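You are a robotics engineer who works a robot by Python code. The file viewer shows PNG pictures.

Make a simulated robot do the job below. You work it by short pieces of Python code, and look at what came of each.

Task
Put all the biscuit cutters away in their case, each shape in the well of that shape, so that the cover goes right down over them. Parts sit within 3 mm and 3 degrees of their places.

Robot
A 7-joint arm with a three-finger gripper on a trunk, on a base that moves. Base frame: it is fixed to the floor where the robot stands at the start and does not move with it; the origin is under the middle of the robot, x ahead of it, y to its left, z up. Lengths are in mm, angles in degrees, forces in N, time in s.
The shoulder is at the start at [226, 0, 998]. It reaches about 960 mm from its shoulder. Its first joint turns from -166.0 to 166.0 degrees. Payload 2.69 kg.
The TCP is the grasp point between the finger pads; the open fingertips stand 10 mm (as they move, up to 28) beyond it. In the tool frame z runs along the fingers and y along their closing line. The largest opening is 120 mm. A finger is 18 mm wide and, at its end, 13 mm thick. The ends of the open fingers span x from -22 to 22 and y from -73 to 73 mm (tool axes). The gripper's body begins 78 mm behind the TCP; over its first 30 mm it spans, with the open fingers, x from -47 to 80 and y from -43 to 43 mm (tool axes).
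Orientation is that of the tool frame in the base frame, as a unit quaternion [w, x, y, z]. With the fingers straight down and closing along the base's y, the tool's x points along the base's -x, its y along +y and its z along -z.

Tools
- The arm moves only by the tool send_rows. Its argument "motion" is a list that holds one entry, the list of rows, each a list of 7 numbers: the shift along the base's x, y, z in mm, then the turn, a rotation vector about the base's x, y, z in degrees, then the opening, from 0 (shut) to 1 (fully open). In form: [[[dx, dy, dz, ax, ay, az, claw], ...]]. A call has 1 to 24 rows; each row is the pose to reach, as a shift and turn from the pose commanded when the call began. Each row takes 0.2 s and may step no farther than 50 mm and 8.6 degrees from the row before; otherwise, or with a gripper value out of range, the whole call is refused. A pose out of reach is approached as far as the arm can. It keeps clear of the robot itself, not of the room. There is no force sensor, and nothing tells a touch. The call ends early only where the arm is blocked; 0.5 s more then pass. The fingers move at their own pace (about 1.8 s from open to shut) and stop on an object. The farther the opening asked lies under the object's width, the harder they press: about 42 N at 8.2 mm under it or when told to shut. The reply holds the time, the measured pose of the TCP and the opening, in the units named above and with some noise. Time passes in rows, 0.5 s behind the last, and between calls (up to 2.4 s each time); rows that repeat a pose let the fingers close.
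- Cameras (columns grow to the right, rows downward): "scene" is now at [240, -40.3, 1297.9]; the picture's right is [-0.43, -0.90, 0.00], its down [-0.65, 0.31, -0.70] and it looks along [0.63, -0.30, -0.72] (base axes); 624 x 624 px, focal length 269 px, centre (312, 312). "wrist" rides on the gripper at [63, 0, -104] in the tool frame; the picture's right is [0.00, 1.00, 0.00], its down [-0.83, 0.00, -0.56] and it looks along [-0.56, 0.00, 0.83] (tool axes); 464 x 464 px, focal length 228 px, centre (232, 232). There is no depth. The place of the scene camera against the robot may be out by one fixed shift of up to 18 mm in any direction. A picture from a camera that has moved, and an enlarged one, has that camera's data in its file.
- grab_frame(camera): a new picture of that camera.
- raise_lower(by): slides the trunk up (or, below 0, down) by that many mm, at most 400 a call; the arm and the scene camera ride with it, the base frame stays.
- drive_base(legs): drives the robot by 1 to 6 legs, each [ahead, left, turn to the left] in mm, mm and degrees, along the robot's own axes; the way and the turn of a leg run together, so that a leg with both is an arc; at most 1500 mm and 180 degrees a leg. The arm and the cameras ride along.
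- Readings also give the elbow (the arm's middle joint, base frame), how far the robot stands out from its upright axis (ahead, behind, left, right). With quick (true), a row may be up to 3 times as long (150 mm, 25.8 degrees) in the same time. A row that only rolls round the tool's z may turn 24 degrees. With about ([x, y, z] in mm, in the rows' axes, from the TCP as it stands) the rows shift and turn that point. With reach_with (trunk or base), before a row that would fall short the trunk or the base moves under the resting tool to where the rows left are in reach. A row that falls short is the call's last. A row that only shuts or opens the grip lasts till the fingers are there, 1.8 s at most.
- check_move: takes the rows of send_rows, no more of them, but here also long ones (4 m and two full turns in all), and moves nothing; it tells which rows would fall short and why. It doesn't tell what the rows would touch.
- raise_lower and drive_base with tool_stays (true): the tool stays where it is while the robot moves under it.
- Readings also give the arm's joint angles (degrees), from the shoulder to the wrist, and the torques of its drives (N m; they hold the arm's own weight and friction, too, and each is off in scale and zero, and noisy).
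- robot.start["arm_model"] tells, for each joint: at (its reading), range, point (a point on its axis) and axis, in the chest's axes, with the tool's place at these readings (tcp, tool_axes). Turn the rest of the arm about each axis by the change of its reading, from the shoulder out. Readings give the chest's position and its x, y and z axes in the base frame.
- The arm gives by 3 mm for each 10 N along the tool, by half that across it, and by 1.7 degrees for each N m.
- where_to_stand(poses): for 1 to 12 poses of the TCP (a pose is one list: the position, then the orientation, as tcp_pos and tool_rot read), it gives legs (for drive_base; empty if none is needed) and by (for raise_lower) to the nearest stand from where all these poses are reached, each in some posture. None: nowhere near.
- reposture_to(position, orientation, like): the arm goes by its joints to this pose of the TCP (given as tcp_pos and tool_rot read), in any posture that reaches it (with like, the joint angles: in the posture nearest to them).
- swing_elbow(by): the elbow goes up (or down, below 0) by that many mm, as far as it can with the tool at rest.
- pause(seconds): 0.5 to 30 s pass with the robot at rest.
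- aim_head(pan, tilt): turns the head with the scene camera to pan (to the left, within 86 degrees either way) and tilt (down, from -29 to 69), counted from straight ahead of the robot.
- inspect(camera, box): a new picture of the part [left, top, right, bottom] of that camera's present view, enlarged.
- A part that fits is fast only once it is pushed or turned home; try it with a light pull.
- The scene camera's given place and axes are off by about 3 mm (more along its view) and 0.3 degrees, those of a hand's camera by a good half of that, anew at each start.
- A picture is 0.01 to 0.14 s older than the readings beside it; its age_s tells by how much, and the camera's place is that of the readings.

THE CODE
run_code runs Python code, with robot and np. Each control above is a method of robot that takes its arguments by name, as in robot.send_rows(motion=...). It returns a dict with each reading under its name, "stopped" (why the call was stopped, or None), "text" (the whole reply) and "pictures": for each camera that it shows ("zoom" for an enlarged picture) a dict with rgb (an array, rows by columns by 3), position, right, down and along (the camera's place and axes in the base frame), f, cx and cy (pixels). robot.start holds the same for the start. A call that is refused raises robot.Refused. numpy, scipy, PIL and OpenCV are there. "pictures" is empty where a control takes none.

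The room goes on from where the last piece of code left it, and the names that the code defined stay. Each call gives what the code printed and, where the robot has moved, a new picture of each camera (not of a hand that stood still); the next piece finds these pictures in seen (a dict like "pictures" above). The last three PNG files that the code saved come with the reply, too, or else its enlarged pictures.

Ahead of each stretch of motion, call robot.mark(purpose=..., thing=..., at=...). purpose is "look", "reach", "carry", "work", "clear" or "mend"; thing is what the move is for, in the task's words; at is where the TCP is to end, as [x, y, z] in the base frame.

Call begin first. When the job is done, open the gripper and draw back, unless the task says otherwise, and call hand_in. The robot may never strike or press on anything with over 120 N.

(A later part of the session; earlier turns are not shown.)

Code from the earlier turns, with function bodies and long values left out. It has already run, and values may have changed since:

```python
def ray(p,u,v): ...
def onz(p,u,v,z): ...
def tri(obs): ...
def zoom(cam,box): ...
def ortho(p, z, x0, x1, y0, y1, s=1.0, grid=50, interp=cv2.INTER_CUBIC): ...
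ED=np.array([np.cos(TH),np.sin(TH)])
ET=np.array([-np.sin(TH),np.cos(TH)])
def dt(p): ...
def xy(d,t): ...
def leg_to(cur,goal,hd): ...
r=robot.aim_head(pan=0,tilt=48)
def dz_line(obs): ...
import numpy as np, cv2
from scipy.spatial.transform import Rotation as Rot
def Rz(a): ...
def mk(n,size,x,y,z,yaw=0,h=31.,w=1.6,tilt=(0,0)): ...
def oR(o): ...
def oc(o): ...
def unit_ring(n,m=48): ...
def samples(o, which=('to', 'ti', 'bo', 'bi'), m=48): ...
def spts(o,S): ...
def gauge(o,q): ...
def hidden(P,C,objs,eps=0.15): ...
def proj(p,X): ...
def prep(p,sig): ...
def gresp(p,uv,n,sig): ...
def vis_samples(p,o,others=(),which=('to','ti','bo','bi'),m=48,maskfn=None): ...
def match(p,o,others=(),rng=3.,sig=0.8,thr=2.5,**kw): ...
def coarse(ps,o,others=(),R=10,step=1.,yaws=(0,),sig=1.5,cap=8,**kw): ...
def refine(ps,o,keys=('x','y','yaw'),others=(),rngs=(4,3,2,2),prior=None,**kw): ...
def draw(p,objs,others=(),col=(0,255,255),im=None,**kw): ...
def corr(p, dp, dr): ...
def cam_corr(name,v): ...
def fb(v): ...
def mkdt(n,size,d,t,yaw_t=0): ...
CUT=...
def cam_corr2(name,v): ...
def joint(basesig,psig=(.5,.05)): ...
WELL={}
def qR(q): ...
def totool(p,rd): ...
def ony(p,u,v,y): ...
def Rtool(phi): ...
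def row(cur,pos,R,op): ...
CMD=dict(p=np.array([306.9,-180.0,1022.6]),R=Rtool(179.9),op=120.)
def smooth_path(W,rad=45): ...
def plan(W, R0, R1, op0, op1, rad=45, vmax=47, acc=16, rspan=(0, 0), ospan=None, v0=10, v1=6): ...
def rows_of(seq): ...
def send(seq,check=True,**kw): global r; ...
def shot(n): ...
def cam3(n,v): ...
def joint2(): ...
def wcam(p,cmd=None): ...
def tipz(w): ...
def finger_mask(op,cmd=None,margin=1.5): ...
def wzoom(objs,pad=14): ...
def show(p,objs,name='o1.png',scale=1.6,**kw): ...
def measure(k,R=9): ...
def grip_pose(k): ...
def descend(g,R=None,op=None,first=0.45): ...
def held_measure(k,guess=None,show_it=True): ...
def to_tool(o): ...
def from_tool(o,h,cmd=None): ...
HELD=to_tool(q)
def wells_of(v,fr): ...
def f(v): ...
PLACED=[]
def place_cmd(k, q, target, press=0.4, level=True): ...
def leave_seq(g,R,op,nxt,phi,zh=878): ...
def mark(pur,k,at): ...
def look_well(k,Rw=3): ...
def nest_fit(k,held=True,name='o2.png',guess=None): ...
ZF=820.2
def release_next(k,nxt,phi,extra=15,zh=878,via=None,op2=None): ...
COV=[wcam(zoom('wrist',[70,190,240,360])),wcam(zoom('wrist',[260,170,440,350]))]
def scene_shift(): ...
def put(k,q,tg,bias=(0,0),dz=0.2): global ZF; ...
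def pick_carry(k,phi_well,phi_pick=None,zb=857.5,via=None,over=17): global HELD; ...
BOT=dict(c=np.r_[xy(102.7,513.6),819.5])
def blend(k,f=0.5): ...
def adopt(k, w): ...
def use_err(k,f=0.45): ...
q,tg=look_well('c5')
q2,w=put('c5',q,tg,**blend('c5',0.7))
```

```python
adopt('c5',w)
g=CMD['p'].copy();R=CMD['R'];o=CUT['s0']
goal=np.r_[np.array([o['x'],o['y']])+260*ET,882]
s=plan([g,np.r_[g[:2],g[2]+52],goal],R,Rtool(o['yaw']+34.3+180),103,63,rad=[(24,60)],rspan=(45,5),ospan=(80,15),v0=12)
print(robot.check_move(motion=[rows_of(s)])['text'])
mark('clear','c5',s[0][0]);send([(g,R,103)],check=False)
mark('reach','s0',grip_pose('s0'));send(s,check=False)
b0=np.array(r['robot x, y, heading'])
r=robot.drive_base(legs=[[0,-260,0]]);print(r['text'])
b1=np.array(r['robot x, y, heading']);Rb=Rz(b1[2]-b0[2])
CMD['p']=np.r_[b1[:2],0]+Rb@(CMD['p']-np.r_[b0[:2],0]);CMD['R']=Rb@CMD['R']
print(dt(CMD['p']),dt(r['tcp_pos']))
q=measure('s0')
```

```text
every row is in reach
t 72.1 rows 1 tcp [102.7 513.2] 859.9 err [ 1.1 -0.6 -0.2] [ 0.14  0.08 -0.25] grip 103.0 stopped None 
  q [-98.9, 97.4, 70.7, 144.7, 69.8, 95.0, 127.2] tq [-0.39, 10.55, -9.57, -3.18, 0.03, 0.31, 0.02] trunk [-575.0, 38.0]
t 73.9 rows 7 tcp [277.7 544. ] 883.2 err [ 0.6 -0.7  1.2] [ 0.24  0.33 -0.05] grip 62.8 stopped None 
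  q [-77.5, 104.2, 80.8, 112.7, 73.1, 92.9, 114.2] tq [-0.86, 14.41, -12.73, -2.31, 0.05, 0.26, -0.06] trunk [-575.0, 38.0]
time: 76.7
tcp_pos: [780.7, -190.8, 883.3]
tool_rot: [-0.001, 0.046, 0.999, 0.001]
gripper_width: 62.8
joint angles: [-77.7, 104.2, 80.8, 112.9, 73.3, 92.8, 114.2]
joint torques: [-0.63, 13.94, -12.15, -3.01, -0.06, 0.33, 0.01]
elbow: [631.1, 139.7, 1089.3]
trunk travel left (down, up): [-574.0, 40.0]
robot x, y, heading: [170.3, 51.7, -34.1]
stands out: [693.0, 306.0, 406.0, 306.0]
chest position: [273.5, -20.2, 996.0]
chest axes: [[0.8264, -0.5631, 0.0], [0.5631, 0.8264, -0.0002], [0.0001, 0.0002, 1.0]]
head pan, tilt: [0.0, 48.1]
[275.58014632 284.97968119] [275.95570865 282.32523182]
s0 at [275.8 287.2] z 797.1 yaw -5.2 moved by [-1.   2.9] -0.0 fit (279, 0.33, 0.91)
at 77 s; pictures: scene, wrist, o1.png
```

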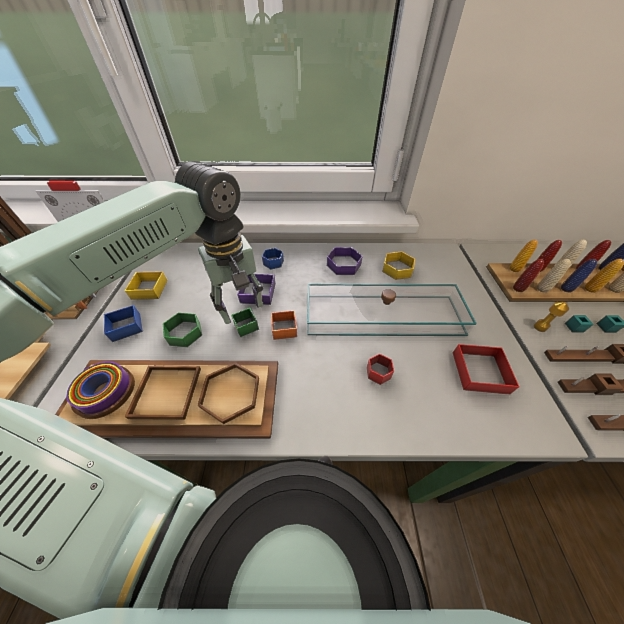

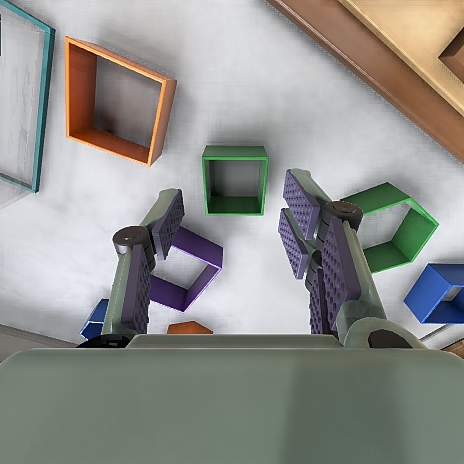

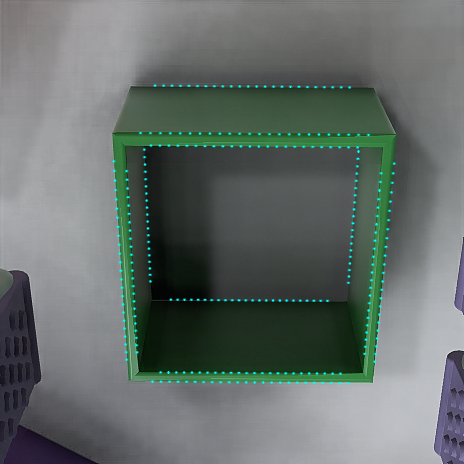

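```python
d=0.6*ED-2.8*ET;CMD['p'][:2]+=d;CUT['s0']['x']+=d[0];CUT['s0']['y']+=d[1]
def phi_for(k,near):
    o=CUT[k];n=o['n'];a=o['yaw']+34.3+90;return near+((a-near+180/n)%(360/n)-180/n)
def phi_well(kk,near):
    o=WELL[kk];n=o['n'];a=o['yaw']+34.3+90;return near+((a-near+180/n)%(360/n)-180/n)
def cur_phi(): return (np.degrees(np.arctan2(CMD['R'][1,0],CMD['R'][0,0]))+34.3-90)%360+90
WELL['s'].update(dict(zip('xy',xy(102.5,399.3))),z=819.8);WELL['h'].update(dict(zip('xy',xy(102.1,281))),z=819.8)
print(cur_phi(),phi_for('s0',cur_phi()),phi_well('s',270))
pick_carry('s0',phi_well('s',270),phi_for('s0',cur_phi()),zb=843);q,tg=look_well('s0',Rw=5)
```

```text
209.3727764163982 209.0534614332305 269.80725764394396
t 78.9 rows 6 tcp [276.8 282.7] 841.6 err [-0.6 -1.6 -0. ] [-0.11  0.12 -0.6 ] grip 45.9 stopped None 
  q [-77.8, 101.4, 84.8, 114.6, 77.4, 89.9, 114.2] tq [-0.41, 14.43, -12.35, -1.83, 0.0, 0.32, 0.03] trunk [-574.0, 40.0]
t 81.7 rows 12 tcp [102.8 398.9] 886.7 err [-0.5 -0.6 -0.6] [ 0.    0.   -0.48] grip 45.9 stopped None 
  q [-115.1, 106.5, 75.9, 128.1, 68.4, 90.5, 75.5] tq [-1.04, 11.37, -11.25, -3.4, 0.02, 0.24, -0.01] trunk [-574.0, 40.0]
held s0 in tool [-1.050e+00  2.000e-02  4.547e+01] z 841.9 yaw 55.34 tilt 0.29 -0.36 (182, 0.3, 0.94)
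well [102.03 399.18] 820.62 yaw -34.19 shift [-0.47 -0.12] (192, 0.31, 0.91)
held off target [0.9  1.57] yaw -0.47
at 82 s; pictures: scene, wrist, o1.png
```

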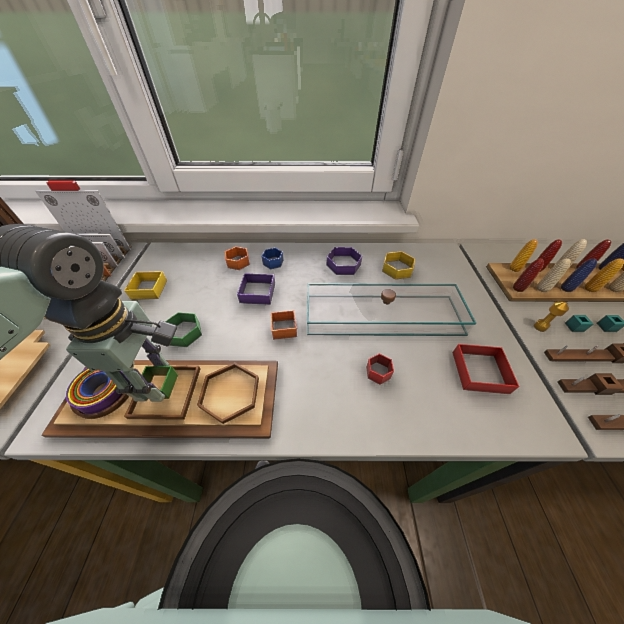

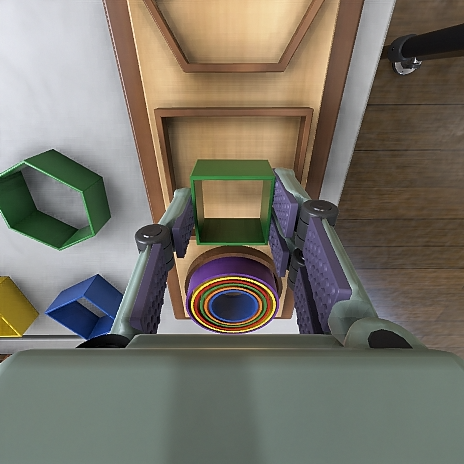

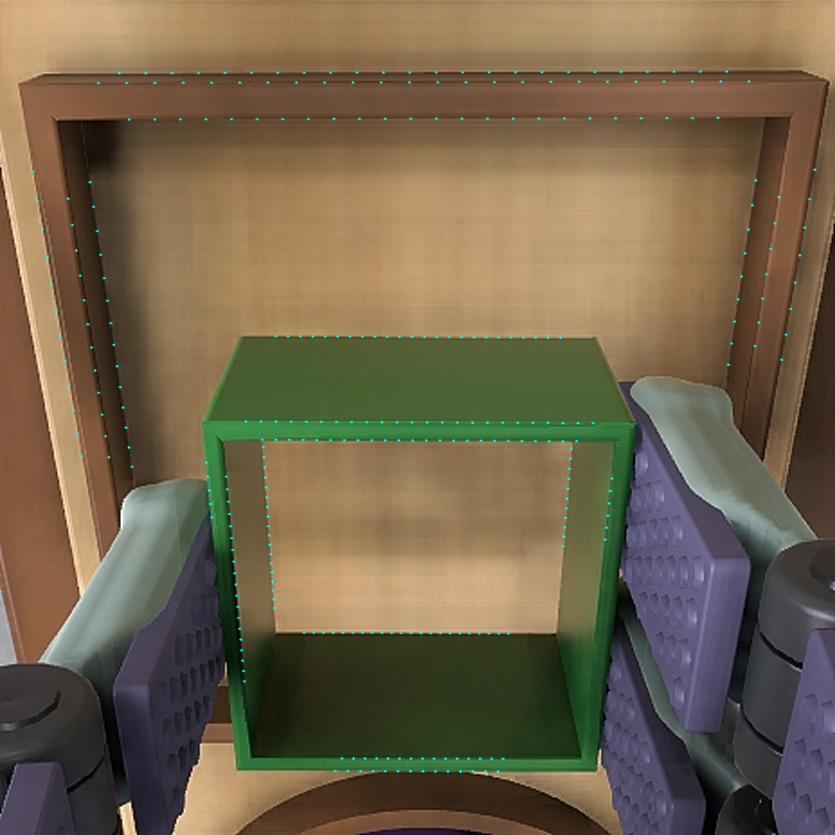

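```python
def held_measure(k,guess=None,show_it=True):
    o=guess or CUT[k];p=wzoom([o]);fm=finger_mask(o['size'],margin=0.3)
    q=coarse([p],o,R=4,step=.4,yaws=(0,) if o['n']==0 else (-3,-1.5,-.7,0,.7,1.5,3),maskfn=fm,sig=2)
    q=refine([p],q,('x','y','yaw','z'),rngs=(6,4,3),maskfn=fm,m=96)
    qf=refine([p],q,('x','y','yaw','z','tx','ty'),rngs=(3,2,2),maskfn=fm,m=96)
    q=qf if np.hypot(qf['tx'],qf['ty'])>0.8 else refine([p],dict(q,tx=0,ty=0),('x','y','yaw','z'),rngs=(3,2,2),maskfn=fm,m=96)
    if show_it: show(p,[q],maskfn=fm,scale=1.5)
    print('held',k,'in tool',(CMD['R'].T@(oc(q)-CMD['p'])).round(2).tolist(),'z',round(q['z'],1),'yaw',round(q['yaw'],2),'free tilt',round(qf['tx'],2),round(qf['ty'],2),q['q']);return q
q,tg=look_well('s0')
q2,w=put('s0',q,tg,dz=0.0)
```

```text
held s0 in tool [-0.85, 0.08, 45.36] z 842.0 yaw 55.37 free tilt 0.29 -0.34 (187, 0.61, 0.81)
well [102.03 399.2 ] 820.62 yaw -34.2 shift [-0.    0.02] (193, 0.36, 0.89)
held off target [0.84 1.36] yaw -0.43
t 83.1 rows 5 tcp [103.  397.7] 864.7 err [ 0.3 -1.  -1.3] [-0.05  0.1  -0.25] grip 45.9 stopped None 
  q [-114.8, 105.3, 78.7, 129.5, 71.1, 88.7, 74.1] tq [0.15, 11.73, -11.17, -2.89, -0.03, 0.29, -0.03] trunk [-574.0, 40.0]
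well seen at [-0.76  0.62] z 820.63 (203, 0.32, 0.93)
  s0 off well [ 0.79 -0.49] yaw 0.1 dz -0.05 tilt 0.19 -0.32 (274, 0.1, 1.0)
slip [-0.12 -0.03  0.04] well now [101.27 399.81] 820.63
at 83 s; pictures: scene, wrist, o1.png, o2.png
```

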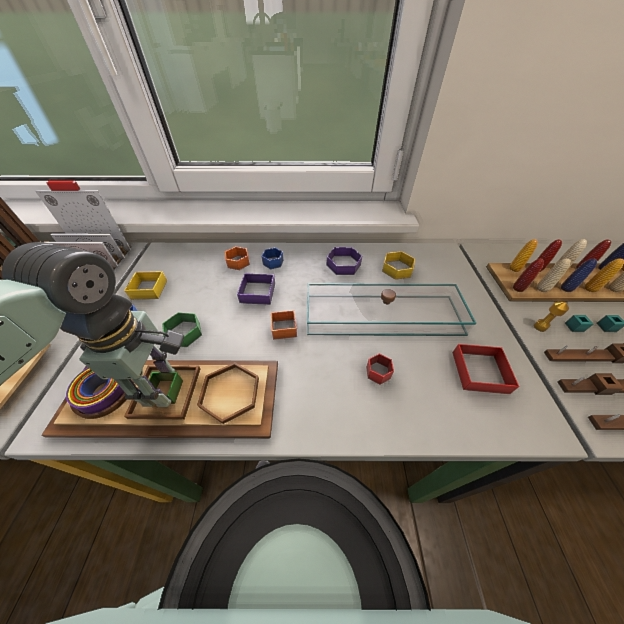

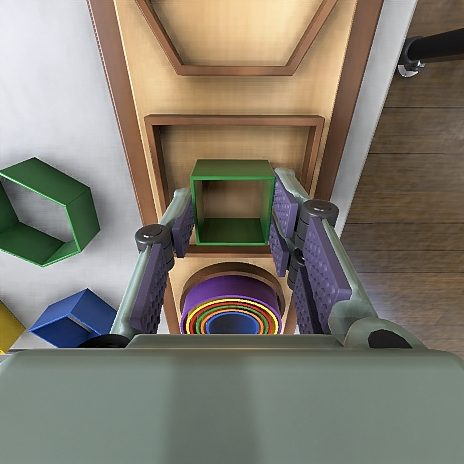

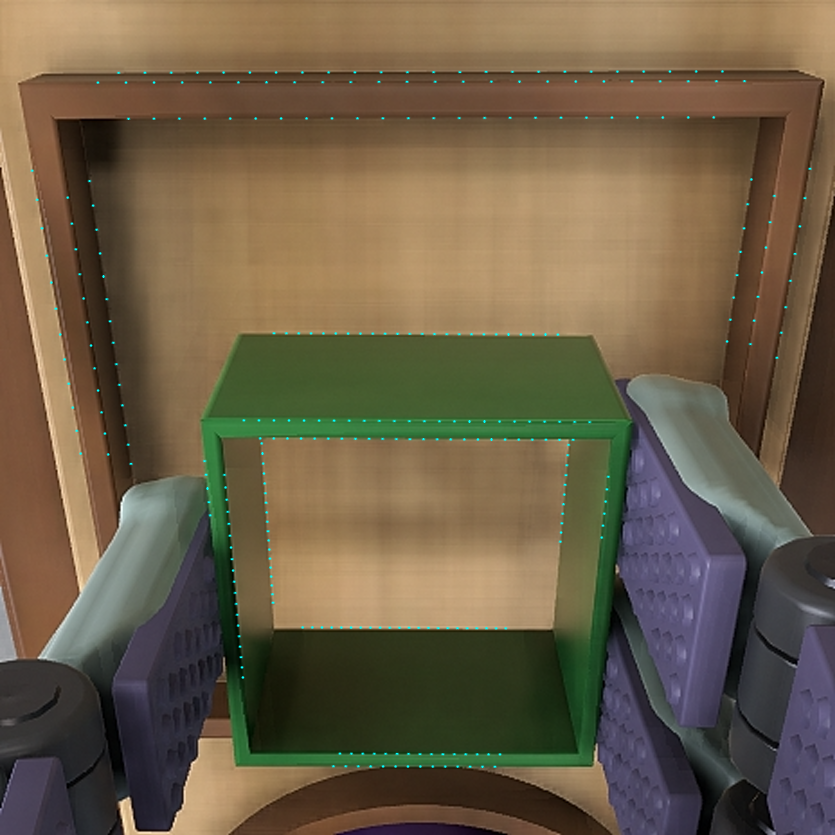

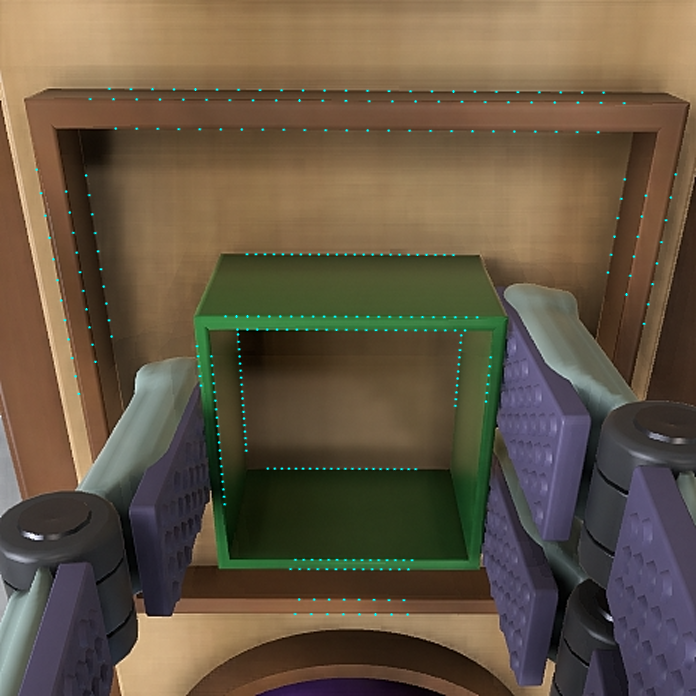

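```python
def held_measure(k,guess=None,show_it=True):
    o=guess or CUT[k];p=wzoom([o]);fm=finger_mask(o['size'],margin=0.3)
    q=coarse([p],o,R=4,step=.4,yaws=(0,) if o['n']==0 else (-3,-1.5,-.7,0,.7,1.5,3),maskfn=fm,sig=2)
    q=refine([p],q,('x','y','yaw','z'),rngs=(6,4,3),maskfn=fm,m=96)
    q=refine([p],q,('x','y','yaw','z','tx','ty'),rngs=(3,2,2),maskfn=fm,m=96)
    if show_it: show(p,[q],maskfn=fm,scale=1.5)
    print('held',k,'in tool',(CMD['R'].T@(oc(q)-CMD['p'])).round(2).tolist(),'z',round(q['z'],1),'yaw',round(q['yaw'],2),'tilt',round(q['tx'],2),round(q['ty'],2),q['q']);return q
def place_cmd(k,q,target,press=0.4):
    h=to_tool(q);n=q['n']
    dy=0 if n==0 else (target['yaw']-q['yaw']+180/n)%(360/n)-180/n
    R=Rz(dy)@(Rot.from_rotvec(np.radians([-q['tx'],-q['ty'],0])).as_matrix() if np.hypot(q['tx'],q['ty'])>0.7 else np.eye(3))@CMD['R']
    return np.array([target['x'],target['y'],ZF-press])-R@h['c'],R,h
adopt('s0',w)
q=release_next('s0','s1',phi_for('s1',270))
```

```text
t 83.9 rows 1 tcp [103.  397.8] 864.7 err [ 0.4 -1.  -1.3] [ 0.    0.   -0.25] grip 61.6 stopped None 
  q [-114.8, 105.3, 78.7, 129.6, 71.1, 88.7, 74.1] tq [-0.55, 11.87, -11.15, -3.01, 0.0, 0.3, -0.04] trunk [-574.0, 40.0]
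t 86.3 rows 9 tcp [270.5 193.4] 879.9 err [ 0.5 -1.1  1.9] [-0.22  0.13 -0.46] grip 71.5 stopped None 
  q [-69.9, 107.3, 81.3, 118.3, 70.6, 89.2, 32.9] tq [-0.84, 12.68, -12.09, -2.97, 0.02, 0.21, 0.06] trunk [-574.0, 40.0]
s1 at [268.4 195.6] z 795.1 yaw -26.0 moved by [-1.   1.5] 0.4 fit (282, 0.36, 0.93)
at 86 s; pictures: scene, wrist, o1.png
```

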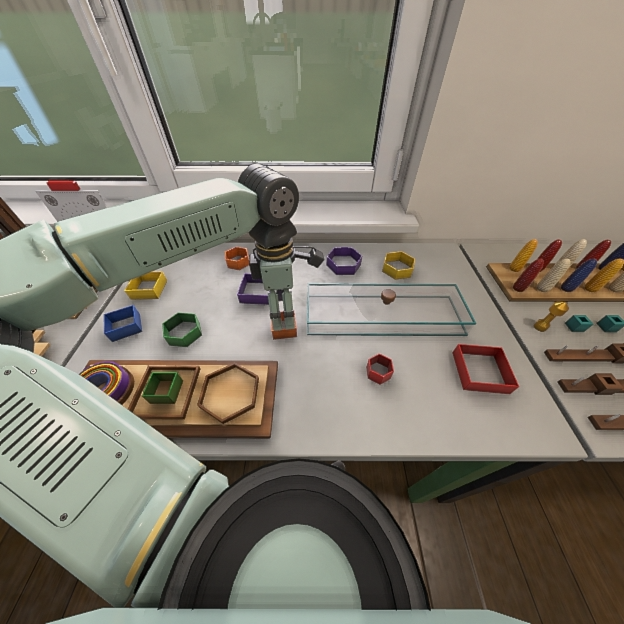

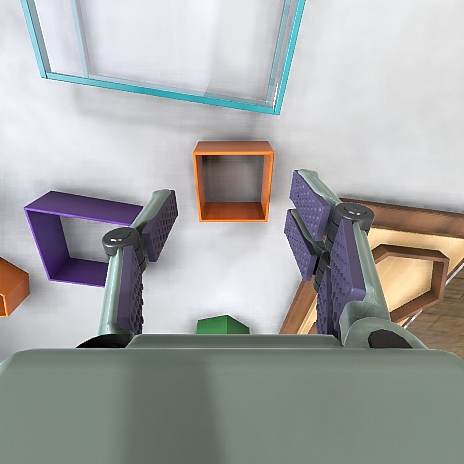

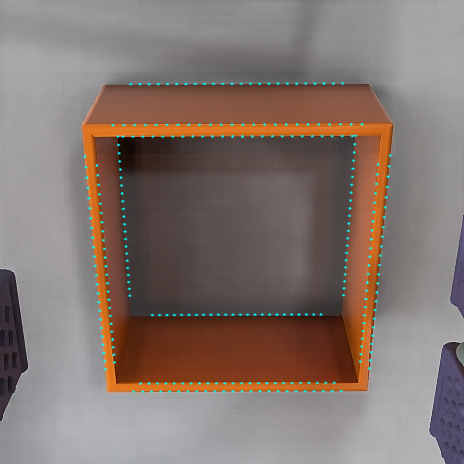

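```python
COV.append(wcam(zoom('wrist',[10,0,310,300])))
use_err('s1');pick_carry('s1',phi_well('s',270),phi_for('s1',cur_phi()));q,tg=look_well('s1')
```

```text
t 88.6 rows 6 tcp [269.3 195.4] 839.7 err [ 0.4 -0.1 -0.5] [-0.16  0.04 -0.4 ] grip 54.5 stopped None 
  q [-69.8, 104.9, 85.7, 120.2, 74.9, 86.0, 31.6] tq [-0.11, 13.29, -12.05, -2.47, -0.04, 0.3, -0.02] trunk [-574.0, 40.0]
t 91.1 rows 10 tcp [103.1 399.6] 899.7 err [ 0.8 -1.3 -0.7] [ 0.11 -0.2  -0.28] grip 54.5 stopped None 
  q [-113.7, 102.5, 72.4, 127.5, 69.6, 95.9, 73.5] tq [-0.55, 12.05, -11.24, -3.34, -0.08, 0.38, 0.08] trunk [-574.0, 40.0]
held s1 in tool [-0.19, 0.05, 43.43] z 857.0 yaw -34.46 tilt 0.01 -0.23 (202, 0.29, 0.98)
well [100.17 398.91] 821.13 yaw -34.47 shift [-1.1 -0.9] (234, 0.43, 0.82)
inner s0 off well [ 0.85 -0.33] yaw off 0.05 (expected [ 0.79 -0.5 ] ) (286, 0.46, 0.89)
held off target [1.2  1.61] yaw -0.01
at 91 s; pictures: scene, wrist, o1.png
```

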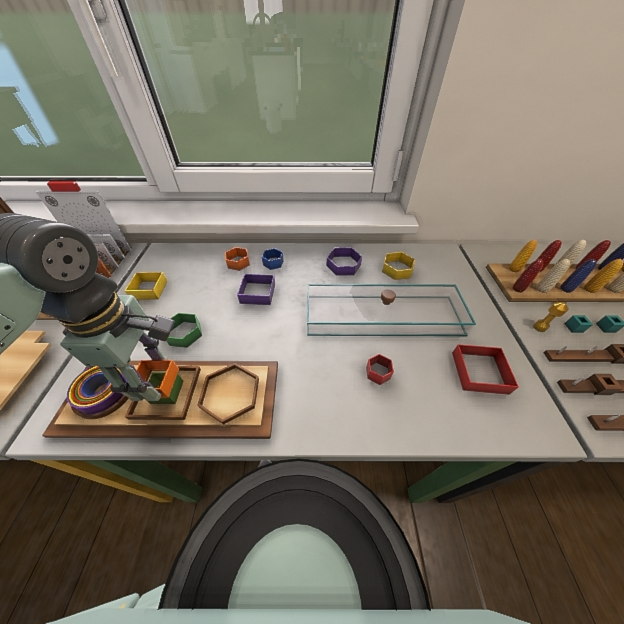

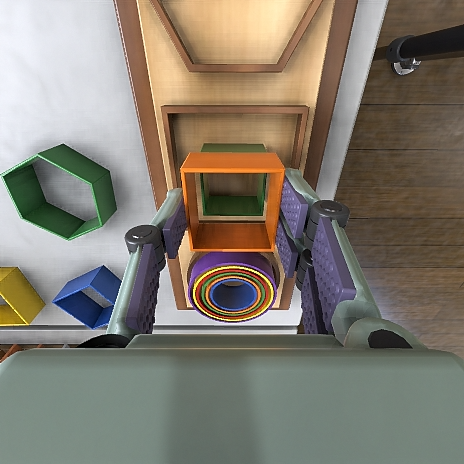

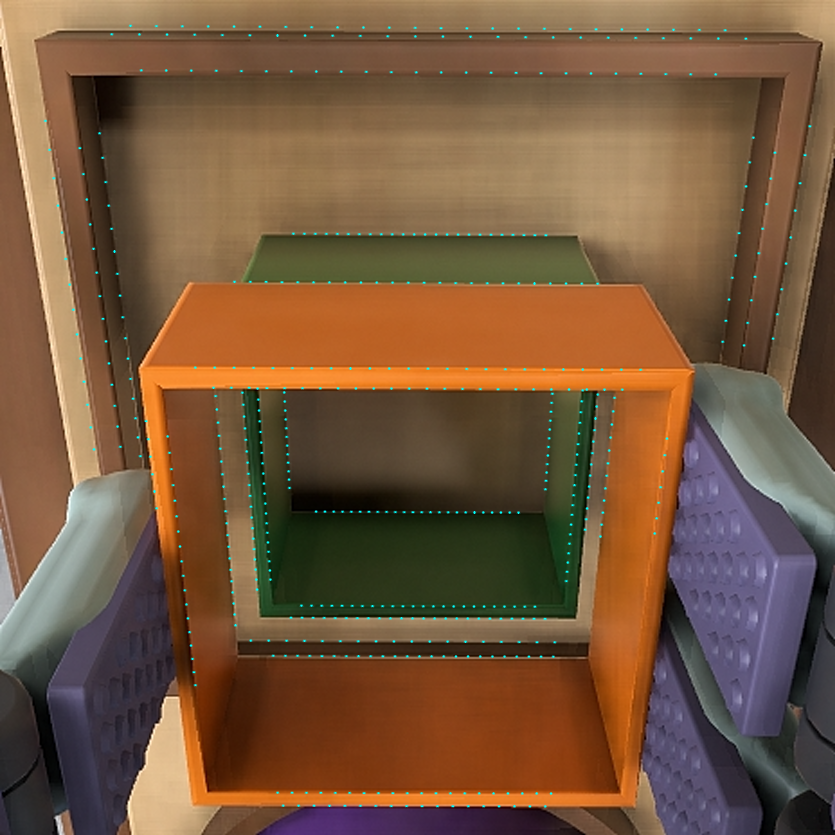

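```python
def escore(p,o,others,**kw):
    S,uv,n=vis_samples(p,o,others,**kw)
    return float(np.minimum(gresp(p,uv[:,None,:],n[:,None,:],0.8),10).mean())
def multi(p,o,others,R=3,zs=(-1,0,1),yaws=(-.5,0,.5),prior=None,**kw):
    best=None
    for dz in zs:
        for dy in (yaws if o['n'] else (0,)):
            c=coarse([p],dict(o,z=o['z']+dz,yaw=o['yaw']+dy),others,R=R,step=.3,sig=1.0,m=72,**kw)
            c=refine([p],c,('x','y','yaw')+(('z',) if len(zs)>1 else ()),others,rngs=(2.5,2,1.5),m=144,prior=prior,**kw)
            s=escore(p,c,others,m=144,**kw)
            if best is None or s>best[0]: best=(s,c)
    return best[1]
def look_well(k,Rw=3):
    fm=finger_mask(CUT[k]['size'],margin=.8)
    q=held_measure(k,from_tool(CUT[k],HELD),False)
    inner=[j for j in PLACED if j[0]==k[0]];io=[CUT[j] for j in inner];W=WELL[k[0]];oth=[CUT[j] for j in PLACED if j[0]!=k[0] and j[1]=='5']
    pw=wzoom([W,q],6)
    w=multi(pw,dict(W,z=820.3),[q]+io[-1:]+oth,R=Rw,maskfn=fm,prior=dict(z=(820.3,.5)))
    print('well',dt(oc(w)).round(2),round(w['z'],2),'yaw',round(w['yaw'],2),w['q'],'| usual at set-down',(dt(BOT[k[0]]).round(2),BOT[k[0]][2].round(2)) if k[0] in BOT else None)
    dyaw=w['yaw']-W['yaw']
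    for j in inner:
        c=oc(w)+Rz(dyaw)@(oc(CUT[j])-oc(W));CUT[j]=dict(CUT[j],x=c[0],y=c[1],z=w['z'],yaw=CUT[j]['yaw']+dyaw)
    WELL[k[0]]=w;tg=dict(w)
    if inner:
        j=inner[-1];io=[CUT[i] for i in inner[:-1]]
        c=multi(pw,CUT[j],[q,w]+io[-1:]+oth,R=1.2,zs=(0,),maskfn=fm)
        n=w['n'];dy=0 if n==0 else (c['yaw']-w['yaw']+180/n)%(360/n)-180/n
        print('inner',j,'off well',(dt(oc(c))-dt(oc(w))).round(2),'yaw off',round(dy,2),'(expected',(dt(oc(CUT[j]))-dt(oc(w))).round(2),')',c['q']);CUT[j]=c
        tg.update(x=w['x']+.35*(c['x']-w['x']),y=w['y']+.35*(c['y']-w['y']),yaw=w['yaw']+.35*dy)
    print('held off target',(dt(oc(q))-dt(oc(tg))).round(2),'yaw',0 if w['n']==0 else round((q['yaw']-tg['yaw']+180/w['n'])%(360/w['n'])-180/w['n'],2))
    show(pw,[w,q]+[CUT[j] for j in inner[-1:]],others=[CUT[j] for j in inner[:-1]],maskfn=fm,scale=1.8)
    return q,tg
q,tg=look_well('s1')
```

```text
held s1 in tool [-0.19, 0.05, 43.43] z 857.0 yaw -34.46 tilt 0.01 -0.24 (202, 0.3, 0.98)
well [ 99.88 399.28] 820.71 yaw -34.07 (226, 0.29, 0.9) | usual at set-down (array([101.27, 399.81]), np.float64(820.63))
inner s0 off well [ 1.12 -0.47] yaw off -0.32 (expected [ 0.85 -0.32] ) (294, 0.23, 0.94)
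held off target [1.4  1.29] yaw -0.28
at 91 s; pictures: o1.png
```

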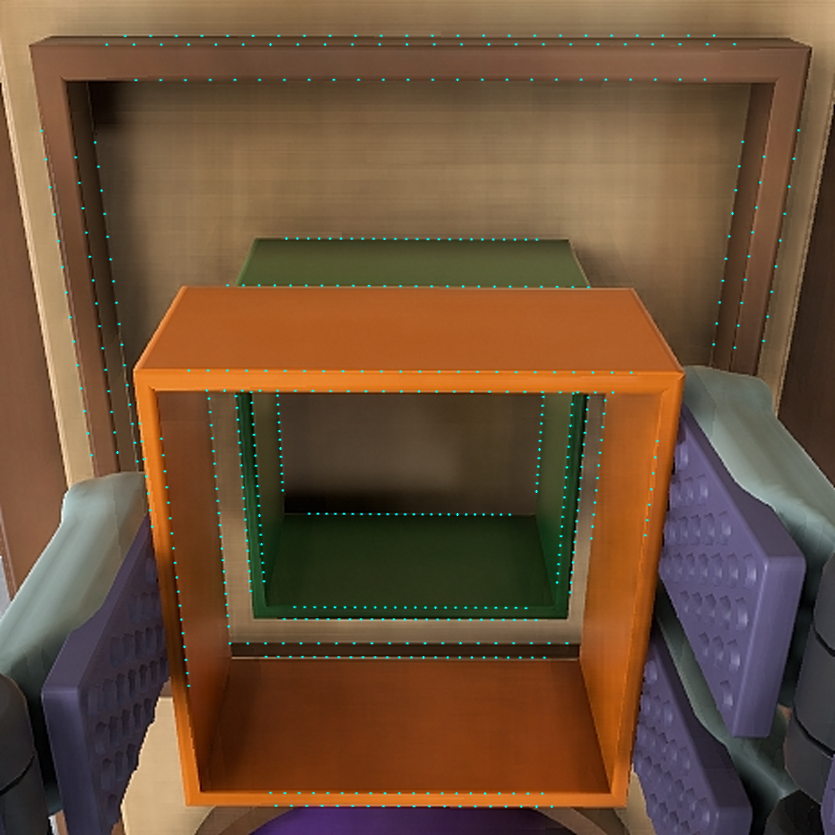

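```python
def nest_fit(k,held=True,name='o2.png',guess=None):
    fm=finger_mask(CUT[k]['size'] if held else CMD['op'],margin=.8);ks=[j for j in PLACED if j[0]==k[0] and j!=k];oth=[CUT[j] for j in PLACED if j[0]!=k[0] and j[1]=='5'];W=WELL[k[0]]
    q2=guess;pw=wzoom([W,q2],8);inner=[CUT[j] for j in ks]
    q2=refine([pw],q2,('x','y','yaw','z','tx','ty'),inner+[W],rngs=(3,2.5,2,2),maskfn=fm,m=144)
    w=multi(pw,dict(W,z=q2['z']-.4),[q2]+oth,R=2.7,zs=(-.6,.2),yaws=(-.4,0,.4),maskfn=fm,prior=dict(z=(q2['z']-.2,.4)))
    res={k:q2};d=oc(w)-oc(W);dyw=w['yaw']-W['yaw']
    mv=lambda o:dict(o,x=o['x']+d[0],y=o['y']+d[1],z=w['z'],yaw=o['yaw']+dyw)
    for j in ks:
        rest=[mv(CUT[i]) for i in ks if i!=j]+[q2]
        o=coarse([pw],mv(CUT[j]),rest,R=1.2,step=.3,maskfn=fm,sig=1,m=96,which=('to','ti'),yaws=(0,) if W['n']==0 else(-.4,0,.4))
        res[j]=refine([pw],o,('x','y','yaw'),rest,rngs=(2,2),maskfn=fm,m=144)
    n=w['n'];print('well seen at',(dt(oc(w))-dt(oc(W))).round(2),'z',round(w['z'],2),'yaw',round(w['yaw'],2),w['q'])
    for j in sorted(res):
        o=res[j];dy=0 if n==0 else (o['yaw']-w['yaw']+180/n)%(360/n)-180/n
        print(' ',j,'off well',(dt(oc(o))-dt(oc(w))).round(2),'yaw',round(dy,2),'dz',round(o['z']-w['z'],2),'tilt',round(o['tx'],2),round(o['ty'],2),o['q'])
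        c=oc(W)+oc(o)-oc(w);CUT[j]=dict(o,x=c[0],y=c[1],z=W['z'],tx=0,ty=0,yaw=W['yaw']+dy)
    show(pw,[w]+list(res.values()),maskfn=fm,name=name,scale=1.5)
    return q2,w
q2,w=put('s1',q,tg,**blend('s1',0.4))
```

```text
t 92.7 rows 6 tcp [102.3 398.5] 862.8 err [ 0.8 -1.4 -1.6] [ 0.11 -0.2  -0.56] grip 54.5 stopped None 
  q [-114.2, 101.0, 76.9, 129.9, 73.4, 92.8, 72.8] tq [-0.96, 11.74, -10.95, -2.88, 0.11, 0.22, -0.05] trunk [-574.0, 40.0]
well seen at [0.81 0.83] z 820.31 yaw -33.79 (179, 0.29, 0.91)
  s0 off well [ 1.04 -0.35] yaw -0.25 dz 0.0 tilt 0 0 (305, 0.22, 0.96)
  s1 off well [-0.01 -0.56] yaw -0.29 dz 0.37 tilt 0.32 -0.09 (214, 0.16, 1.0)
slip [-0.22  0.15  0.25] well now [100.69 400.11] 820.31
at 93 s; pictures: scene, wrist, o2.png
```

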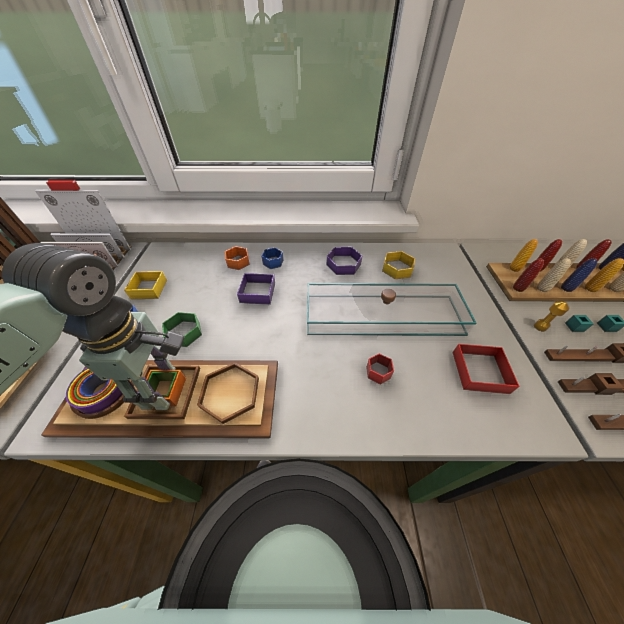

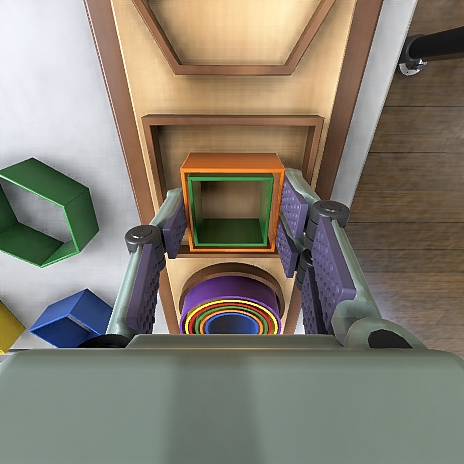

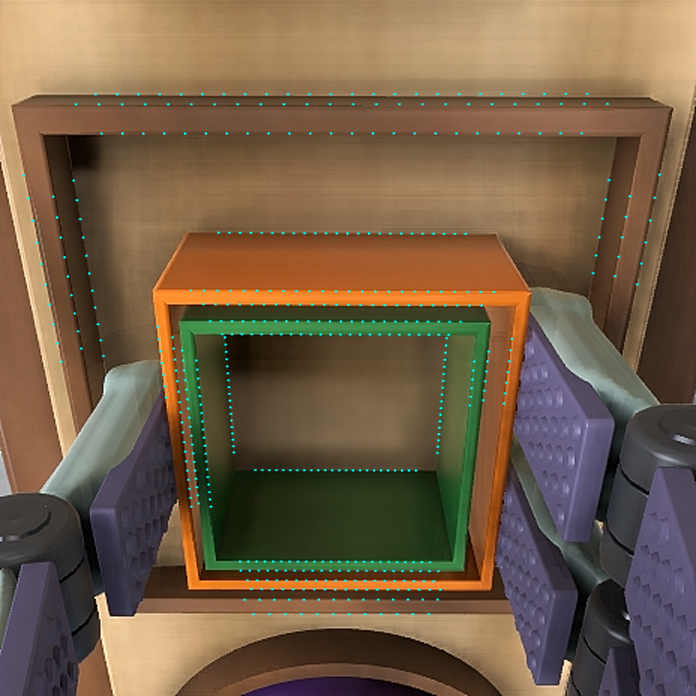

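```python
adopt('s1',w)
q=release_next('s1','s2',phi_for('s2',280))
```

```text
t 93.4 rows 1 tcp [102.2 398.4] 862.8 err [ 0.7 -1.4 -1.6] [ 0.11 -0.2  -0.56] grip 69.5 stopped None 
  q [-114.2, 100.9, 76.9, 129.9, 73.4, 92.7, 72.8] tq [-0.24, 12.16, -11.44, -2.94, -0.06, 0.32, -0.01] trunk [-574.0, 40.0]
t 95.4 rows 8 tcp [274.4 564.6] 874.7 err [ 1.4  0.3 -3.3] [-0.31  0.18 -0.56] grip 79.7 stopped None 
  q [-85.4, 102.8, 88.2, 77.3, 77.5, 94.6, 70.0] tq [-0.55, 20.3, -12.39, -1.58, 0.03, 0.25, -0.06] trunk [-574.0, 40.0]
s2 at [270.6 564.9] z 798.6 yaw -5.9 moved by [-2.8  1.4] 0.5 fit (285, 0.55, 0.74)
at 95 s; pictures: scene, wrist, o1.png
```

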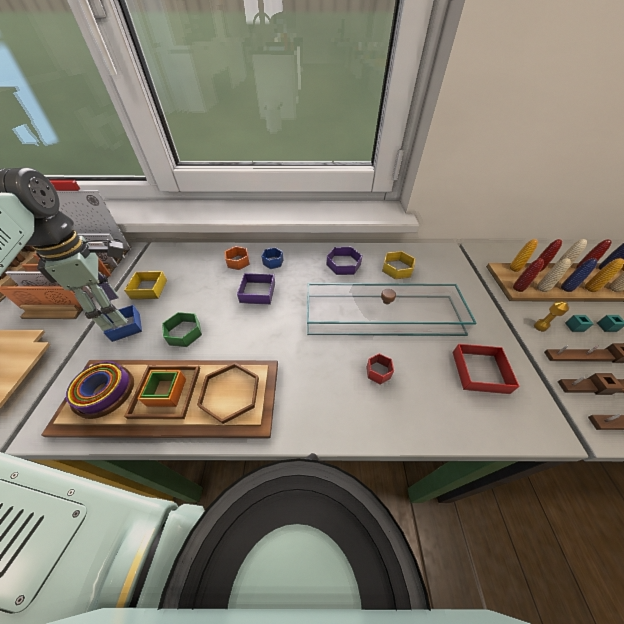

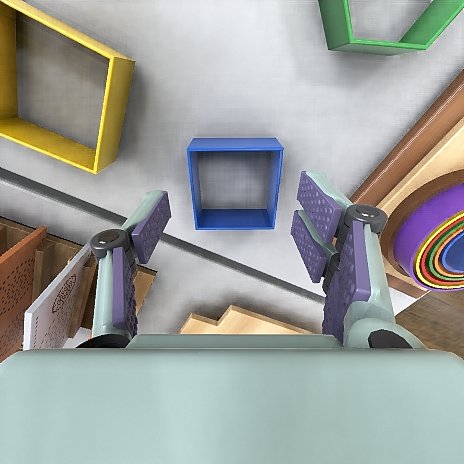

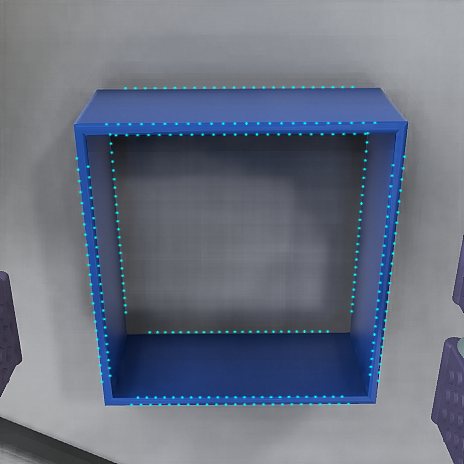

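```python
CMD['R']=Rz(-0.42)@CMD['R']
for j in('s0','s1','s2'): CUT[j]['yaw']-=0.42
WELL['s']['yaw']-=0.42
use_err('s2');pick_carry('s2',phi_well('s',270),phi_for('s2',cur_phi()));q,tg=look_well('s2')
```

```text
t 97.7 rows 6 tcp [272.7 564.3] 842.2 err [ 0.8 -1.8  0.9] [ 0.07 -0.25 -0.02] grip 63.0 stopped None 
  q [-86.2, 100.5, 90.2, 79.5, 79.8, 91.6, 68.7] tq [-0.57, 19.79, -12.4, -1.64, 0.01, 0.34, -0.04] trunk [-574.0, 40.0]
t 100.1 rows 10 tcp [101.2 400.6] 900.2 err [ 0.1  0.1 -1.3] [0. 0. 0.] grip 63.0 stopped None 
  q [-114.1, 102.9, 72.2, 127.3, 68.9, 95.9, 73.6] tq [0.2, 11.4, -10.9, -3.44, 0.06, 0.24, -0.09] trunk [-574.0, 40.0]
held s2 in tool [0.4, 0.05, 45.32] z 856.2 yaw -34.33 tilt -0.03 0.11 (223, 0.33, 0.99)
well [101.38 398.88] 821.29 yaw -34.42 (190, 0.39, 0.85) | usual at set-down (array([100.98, 399.96]), np.float64(820.47))
inner s1 off well [-0.07 -1.01] yaw off -0.15 (expected [-0.01 -0.56] ) (235, 0.3, 0.97)
held off target [-0.27  1.57] yaw 0.14
at 100 s; pictures: scene, wrist, o1.png
```

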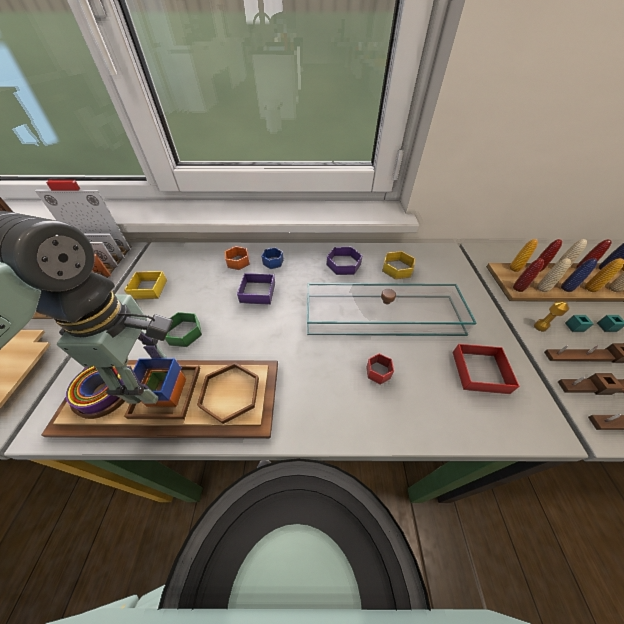

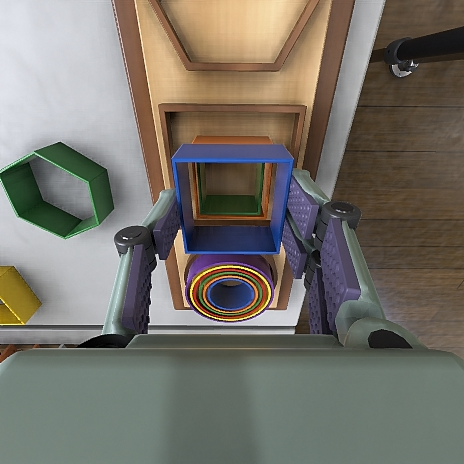

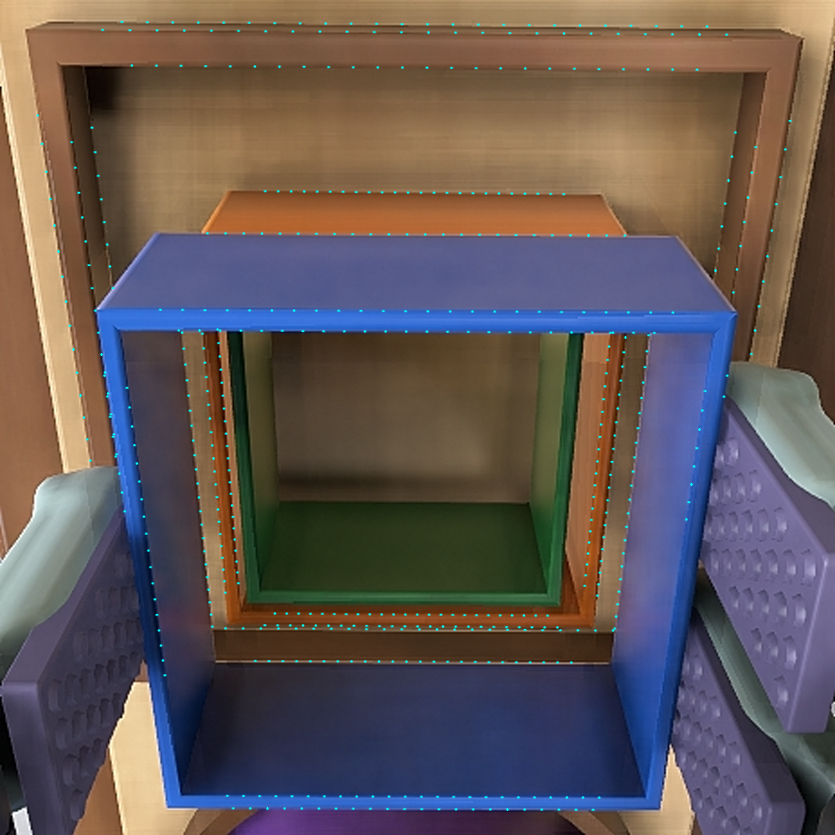

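```python
def put(k,q,tg,bias=(0,0),dz=0.2,stop=None):
    global ZF
    ZF=WELL[k[0]]['z']
    b=bias[0]*ED+bias[1]*ET;tg=dict(tg,x=tg['x']+b[0],y=tg['y']+b[1])
    g,R,h=place_cmd(k,q,tg,-dz);p=CMD['p'];d1=float(np.clip(q['z']-ZF-32-2.5,0.5,4)) if k[1]!='0' else 4
    s=[(np.r_[g[:2],p[2]-d1],R,CMD['op'])]+plan([np.r_[g[:2],p[2]-d1],g],R,R,CMD['op'],CMD['op'],vmax=11,acc=3,v0=3,v1=3)
    mark('carry',k,g);send(s)
    q2,w=nest_fit(k,guess=from_tool(q,h));slip=to_tool(q2)['c']-h['c'];print('slip',slip.round(2),'well now',dt(oc(w)).round(2),round(w['z'],2))
    if np.abs(slip).max()>1.2 or q2['z']-w['z']>2 or np.hypot(q2['tx'],q2['ty'])>1.2: raise RuntimeError('not seated')
    PLACED.append(k);return q2,w
q2,w=put('s2',q,tg,**blend('s2',0.45))
```

```text
t 101.8 rows 7 tcp [101.2 398.5] 866.6 err [-0.5 -0.8  0.1] [0.   0.   0.15] grip 63.0 stopped None 
  q [-114.0, 100.7, 76.5, 129.3, 73.2, 93.4, 72.8] tq [-0.98, 11.81, -11.07, -2.42, 0.06, 0.28, 0.01] trunk [-574.0, 40.0]
well seen at [-0.82  0.06] z 820.36 yaw -34.83 (188, 0.44, 0.88)
  s0 off well [ 0.92 -0.52] yaw 0.11 dz 0.0 tilt 0 0 (379, 0.26, 0.91)
  s1 off well [-0.34 -1.08] yaw 0.09 dz 0.0 tilt 0 0 (229, 0.25, 0.99)
  s2 off well [0.4  0.12] yaw 0.61 dz 0.79 tilt 0.24 0.5 (230, 0.24, 0.99)
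slip [-0.05  0.21  0.02] well now [100.56 398.95] 820.36
at 102 s; pictures: scene, wrist, o2.png
```

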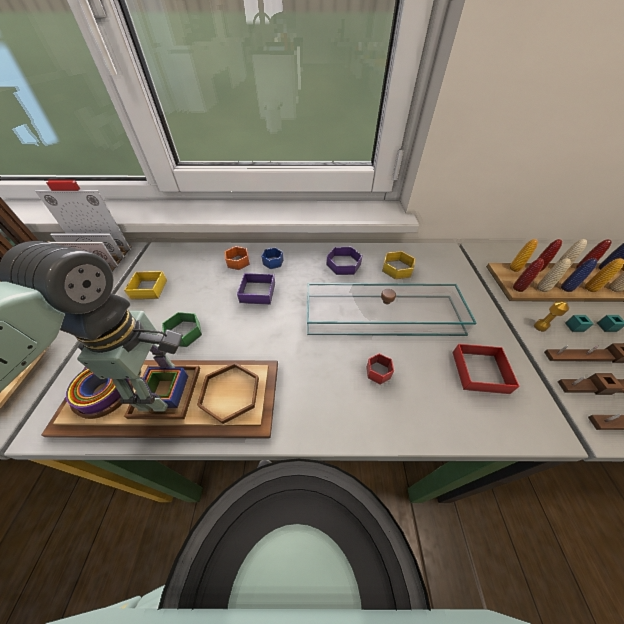

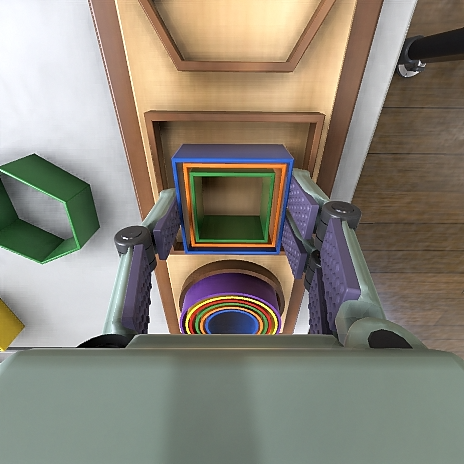

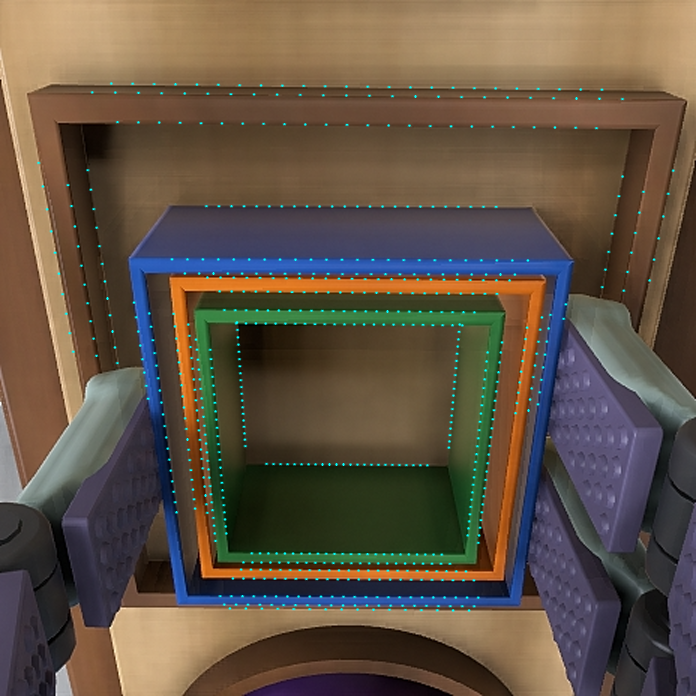

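```python
adopt('s2',w)
q=release_next('s2','s3',phi_for('s3',270))
```

```text
t 102.5 rows 1 tcp [101.1 398.5] 866.6 err [-0.6 -0.7  0.1] [-0.05 -0.15  0.15] grip 78.0 stopped None 
  q [-114.0, 100.6, 76.5, 129.4, 73.2, 93.4, 72.8] tq [-0.56, 11.92, -11.25, -2.86, -0.05, 0.31, 0.0] trunk [-574.0, 40.0]
t 105.5 rows 10 tcp [403.6 562.4] 877.0 err [ 2.5 -0.5 -1. ] [-0.16  0.04  0.24] grip 88.3 stopped None 
  q [-58.9, 100.3, 90.9, 40.9, 82.4, 97.2, 105.2] tq [-0.01, 24.62, -8.24, -1.15, 0.03, 0.43, 0.07] trunk [-574.0, 40.0]
s3 at [397.8 560.3] z 798.0 yaw -32.7 moved by [-3.5 -1.1] -0.5 fit (288, 0.23, 0.93)
at 106 s; pictures: scene, wrist, o1.png
```

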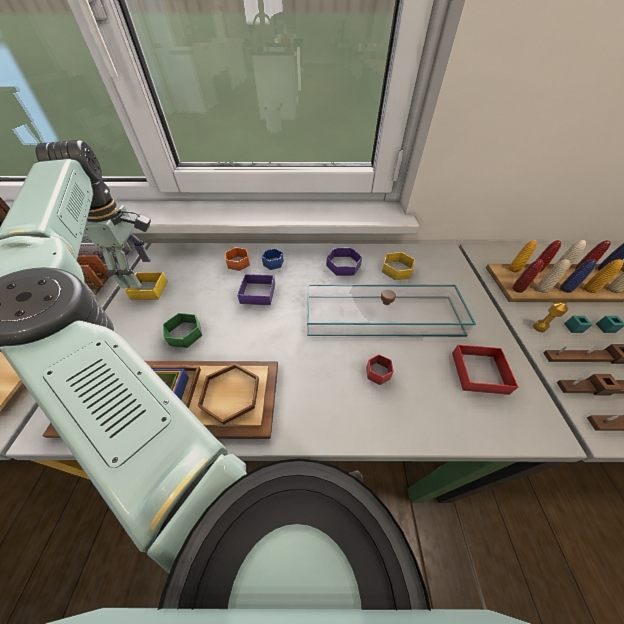

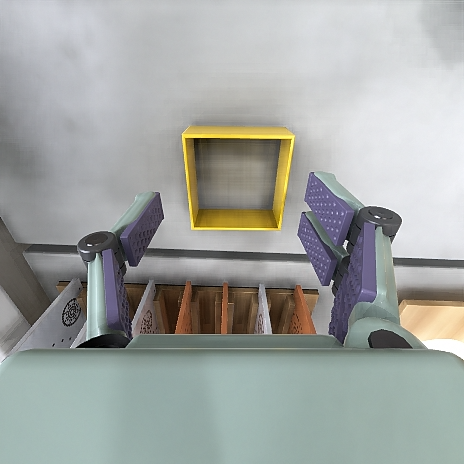

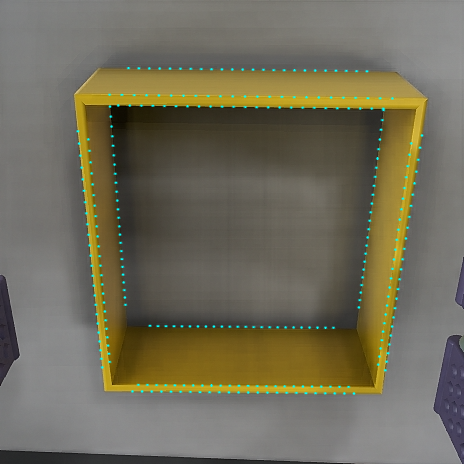

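```python
use_err('s3');pick_carry('s3',phi_well('s',270),phi_for('s3',cur_phi()),zb=860,over=15);q,tg=look_well('s3')
```

```text
t 107.8 rows 6 tcp [400.1 561.7] 839.9 err [ 1.6  0.  -0.1] [-0.05  0.1   0.34] grip 71.2 stopped None 
  q [-61.5, 97.7, 91.7, 46.1, 83.2, 94.1, 103.3] tq [-0.75, 25.09, -9.49, -1.47, 0.01, 0.3, 0.03] trunk [-574.0, 40.0]
t 110.6 rows 12 tcp [101.9 399.2] 905.3 err [ 0.7 -0.6  2.6] [0.1  0.05 0.11] grip 71.2 stopped None 
  q [-113.9, 103.6, 72.0, 127.0, 68.3, 95.7, 74.1] tq [-0.17, 11.99, -10.84, -3.19, 0.04, 0.27, -0.07] trunk [-574.0, 40.0]
held s3 in tool [-0.31, 0.07, 42.93] z 859.7 yaw -34.96 tilt 0.23 -0.07 (222, 0.21, 0.97)
well [100.29 398.73] 818.37 yaw -35.0 (206, 0.31, 0.9) | usual at set-down (array([100.77, 399.45]), np.float64(820.41))
inner s2 off well [0.26 0.15] yaw off 0.65 (expected [0.4  0.12] ) (242, 0.34, 0.99)
held off target [0.57 0.87] yaw -0.2
at 111 s; pictures: scene, wrist, o1.png
```

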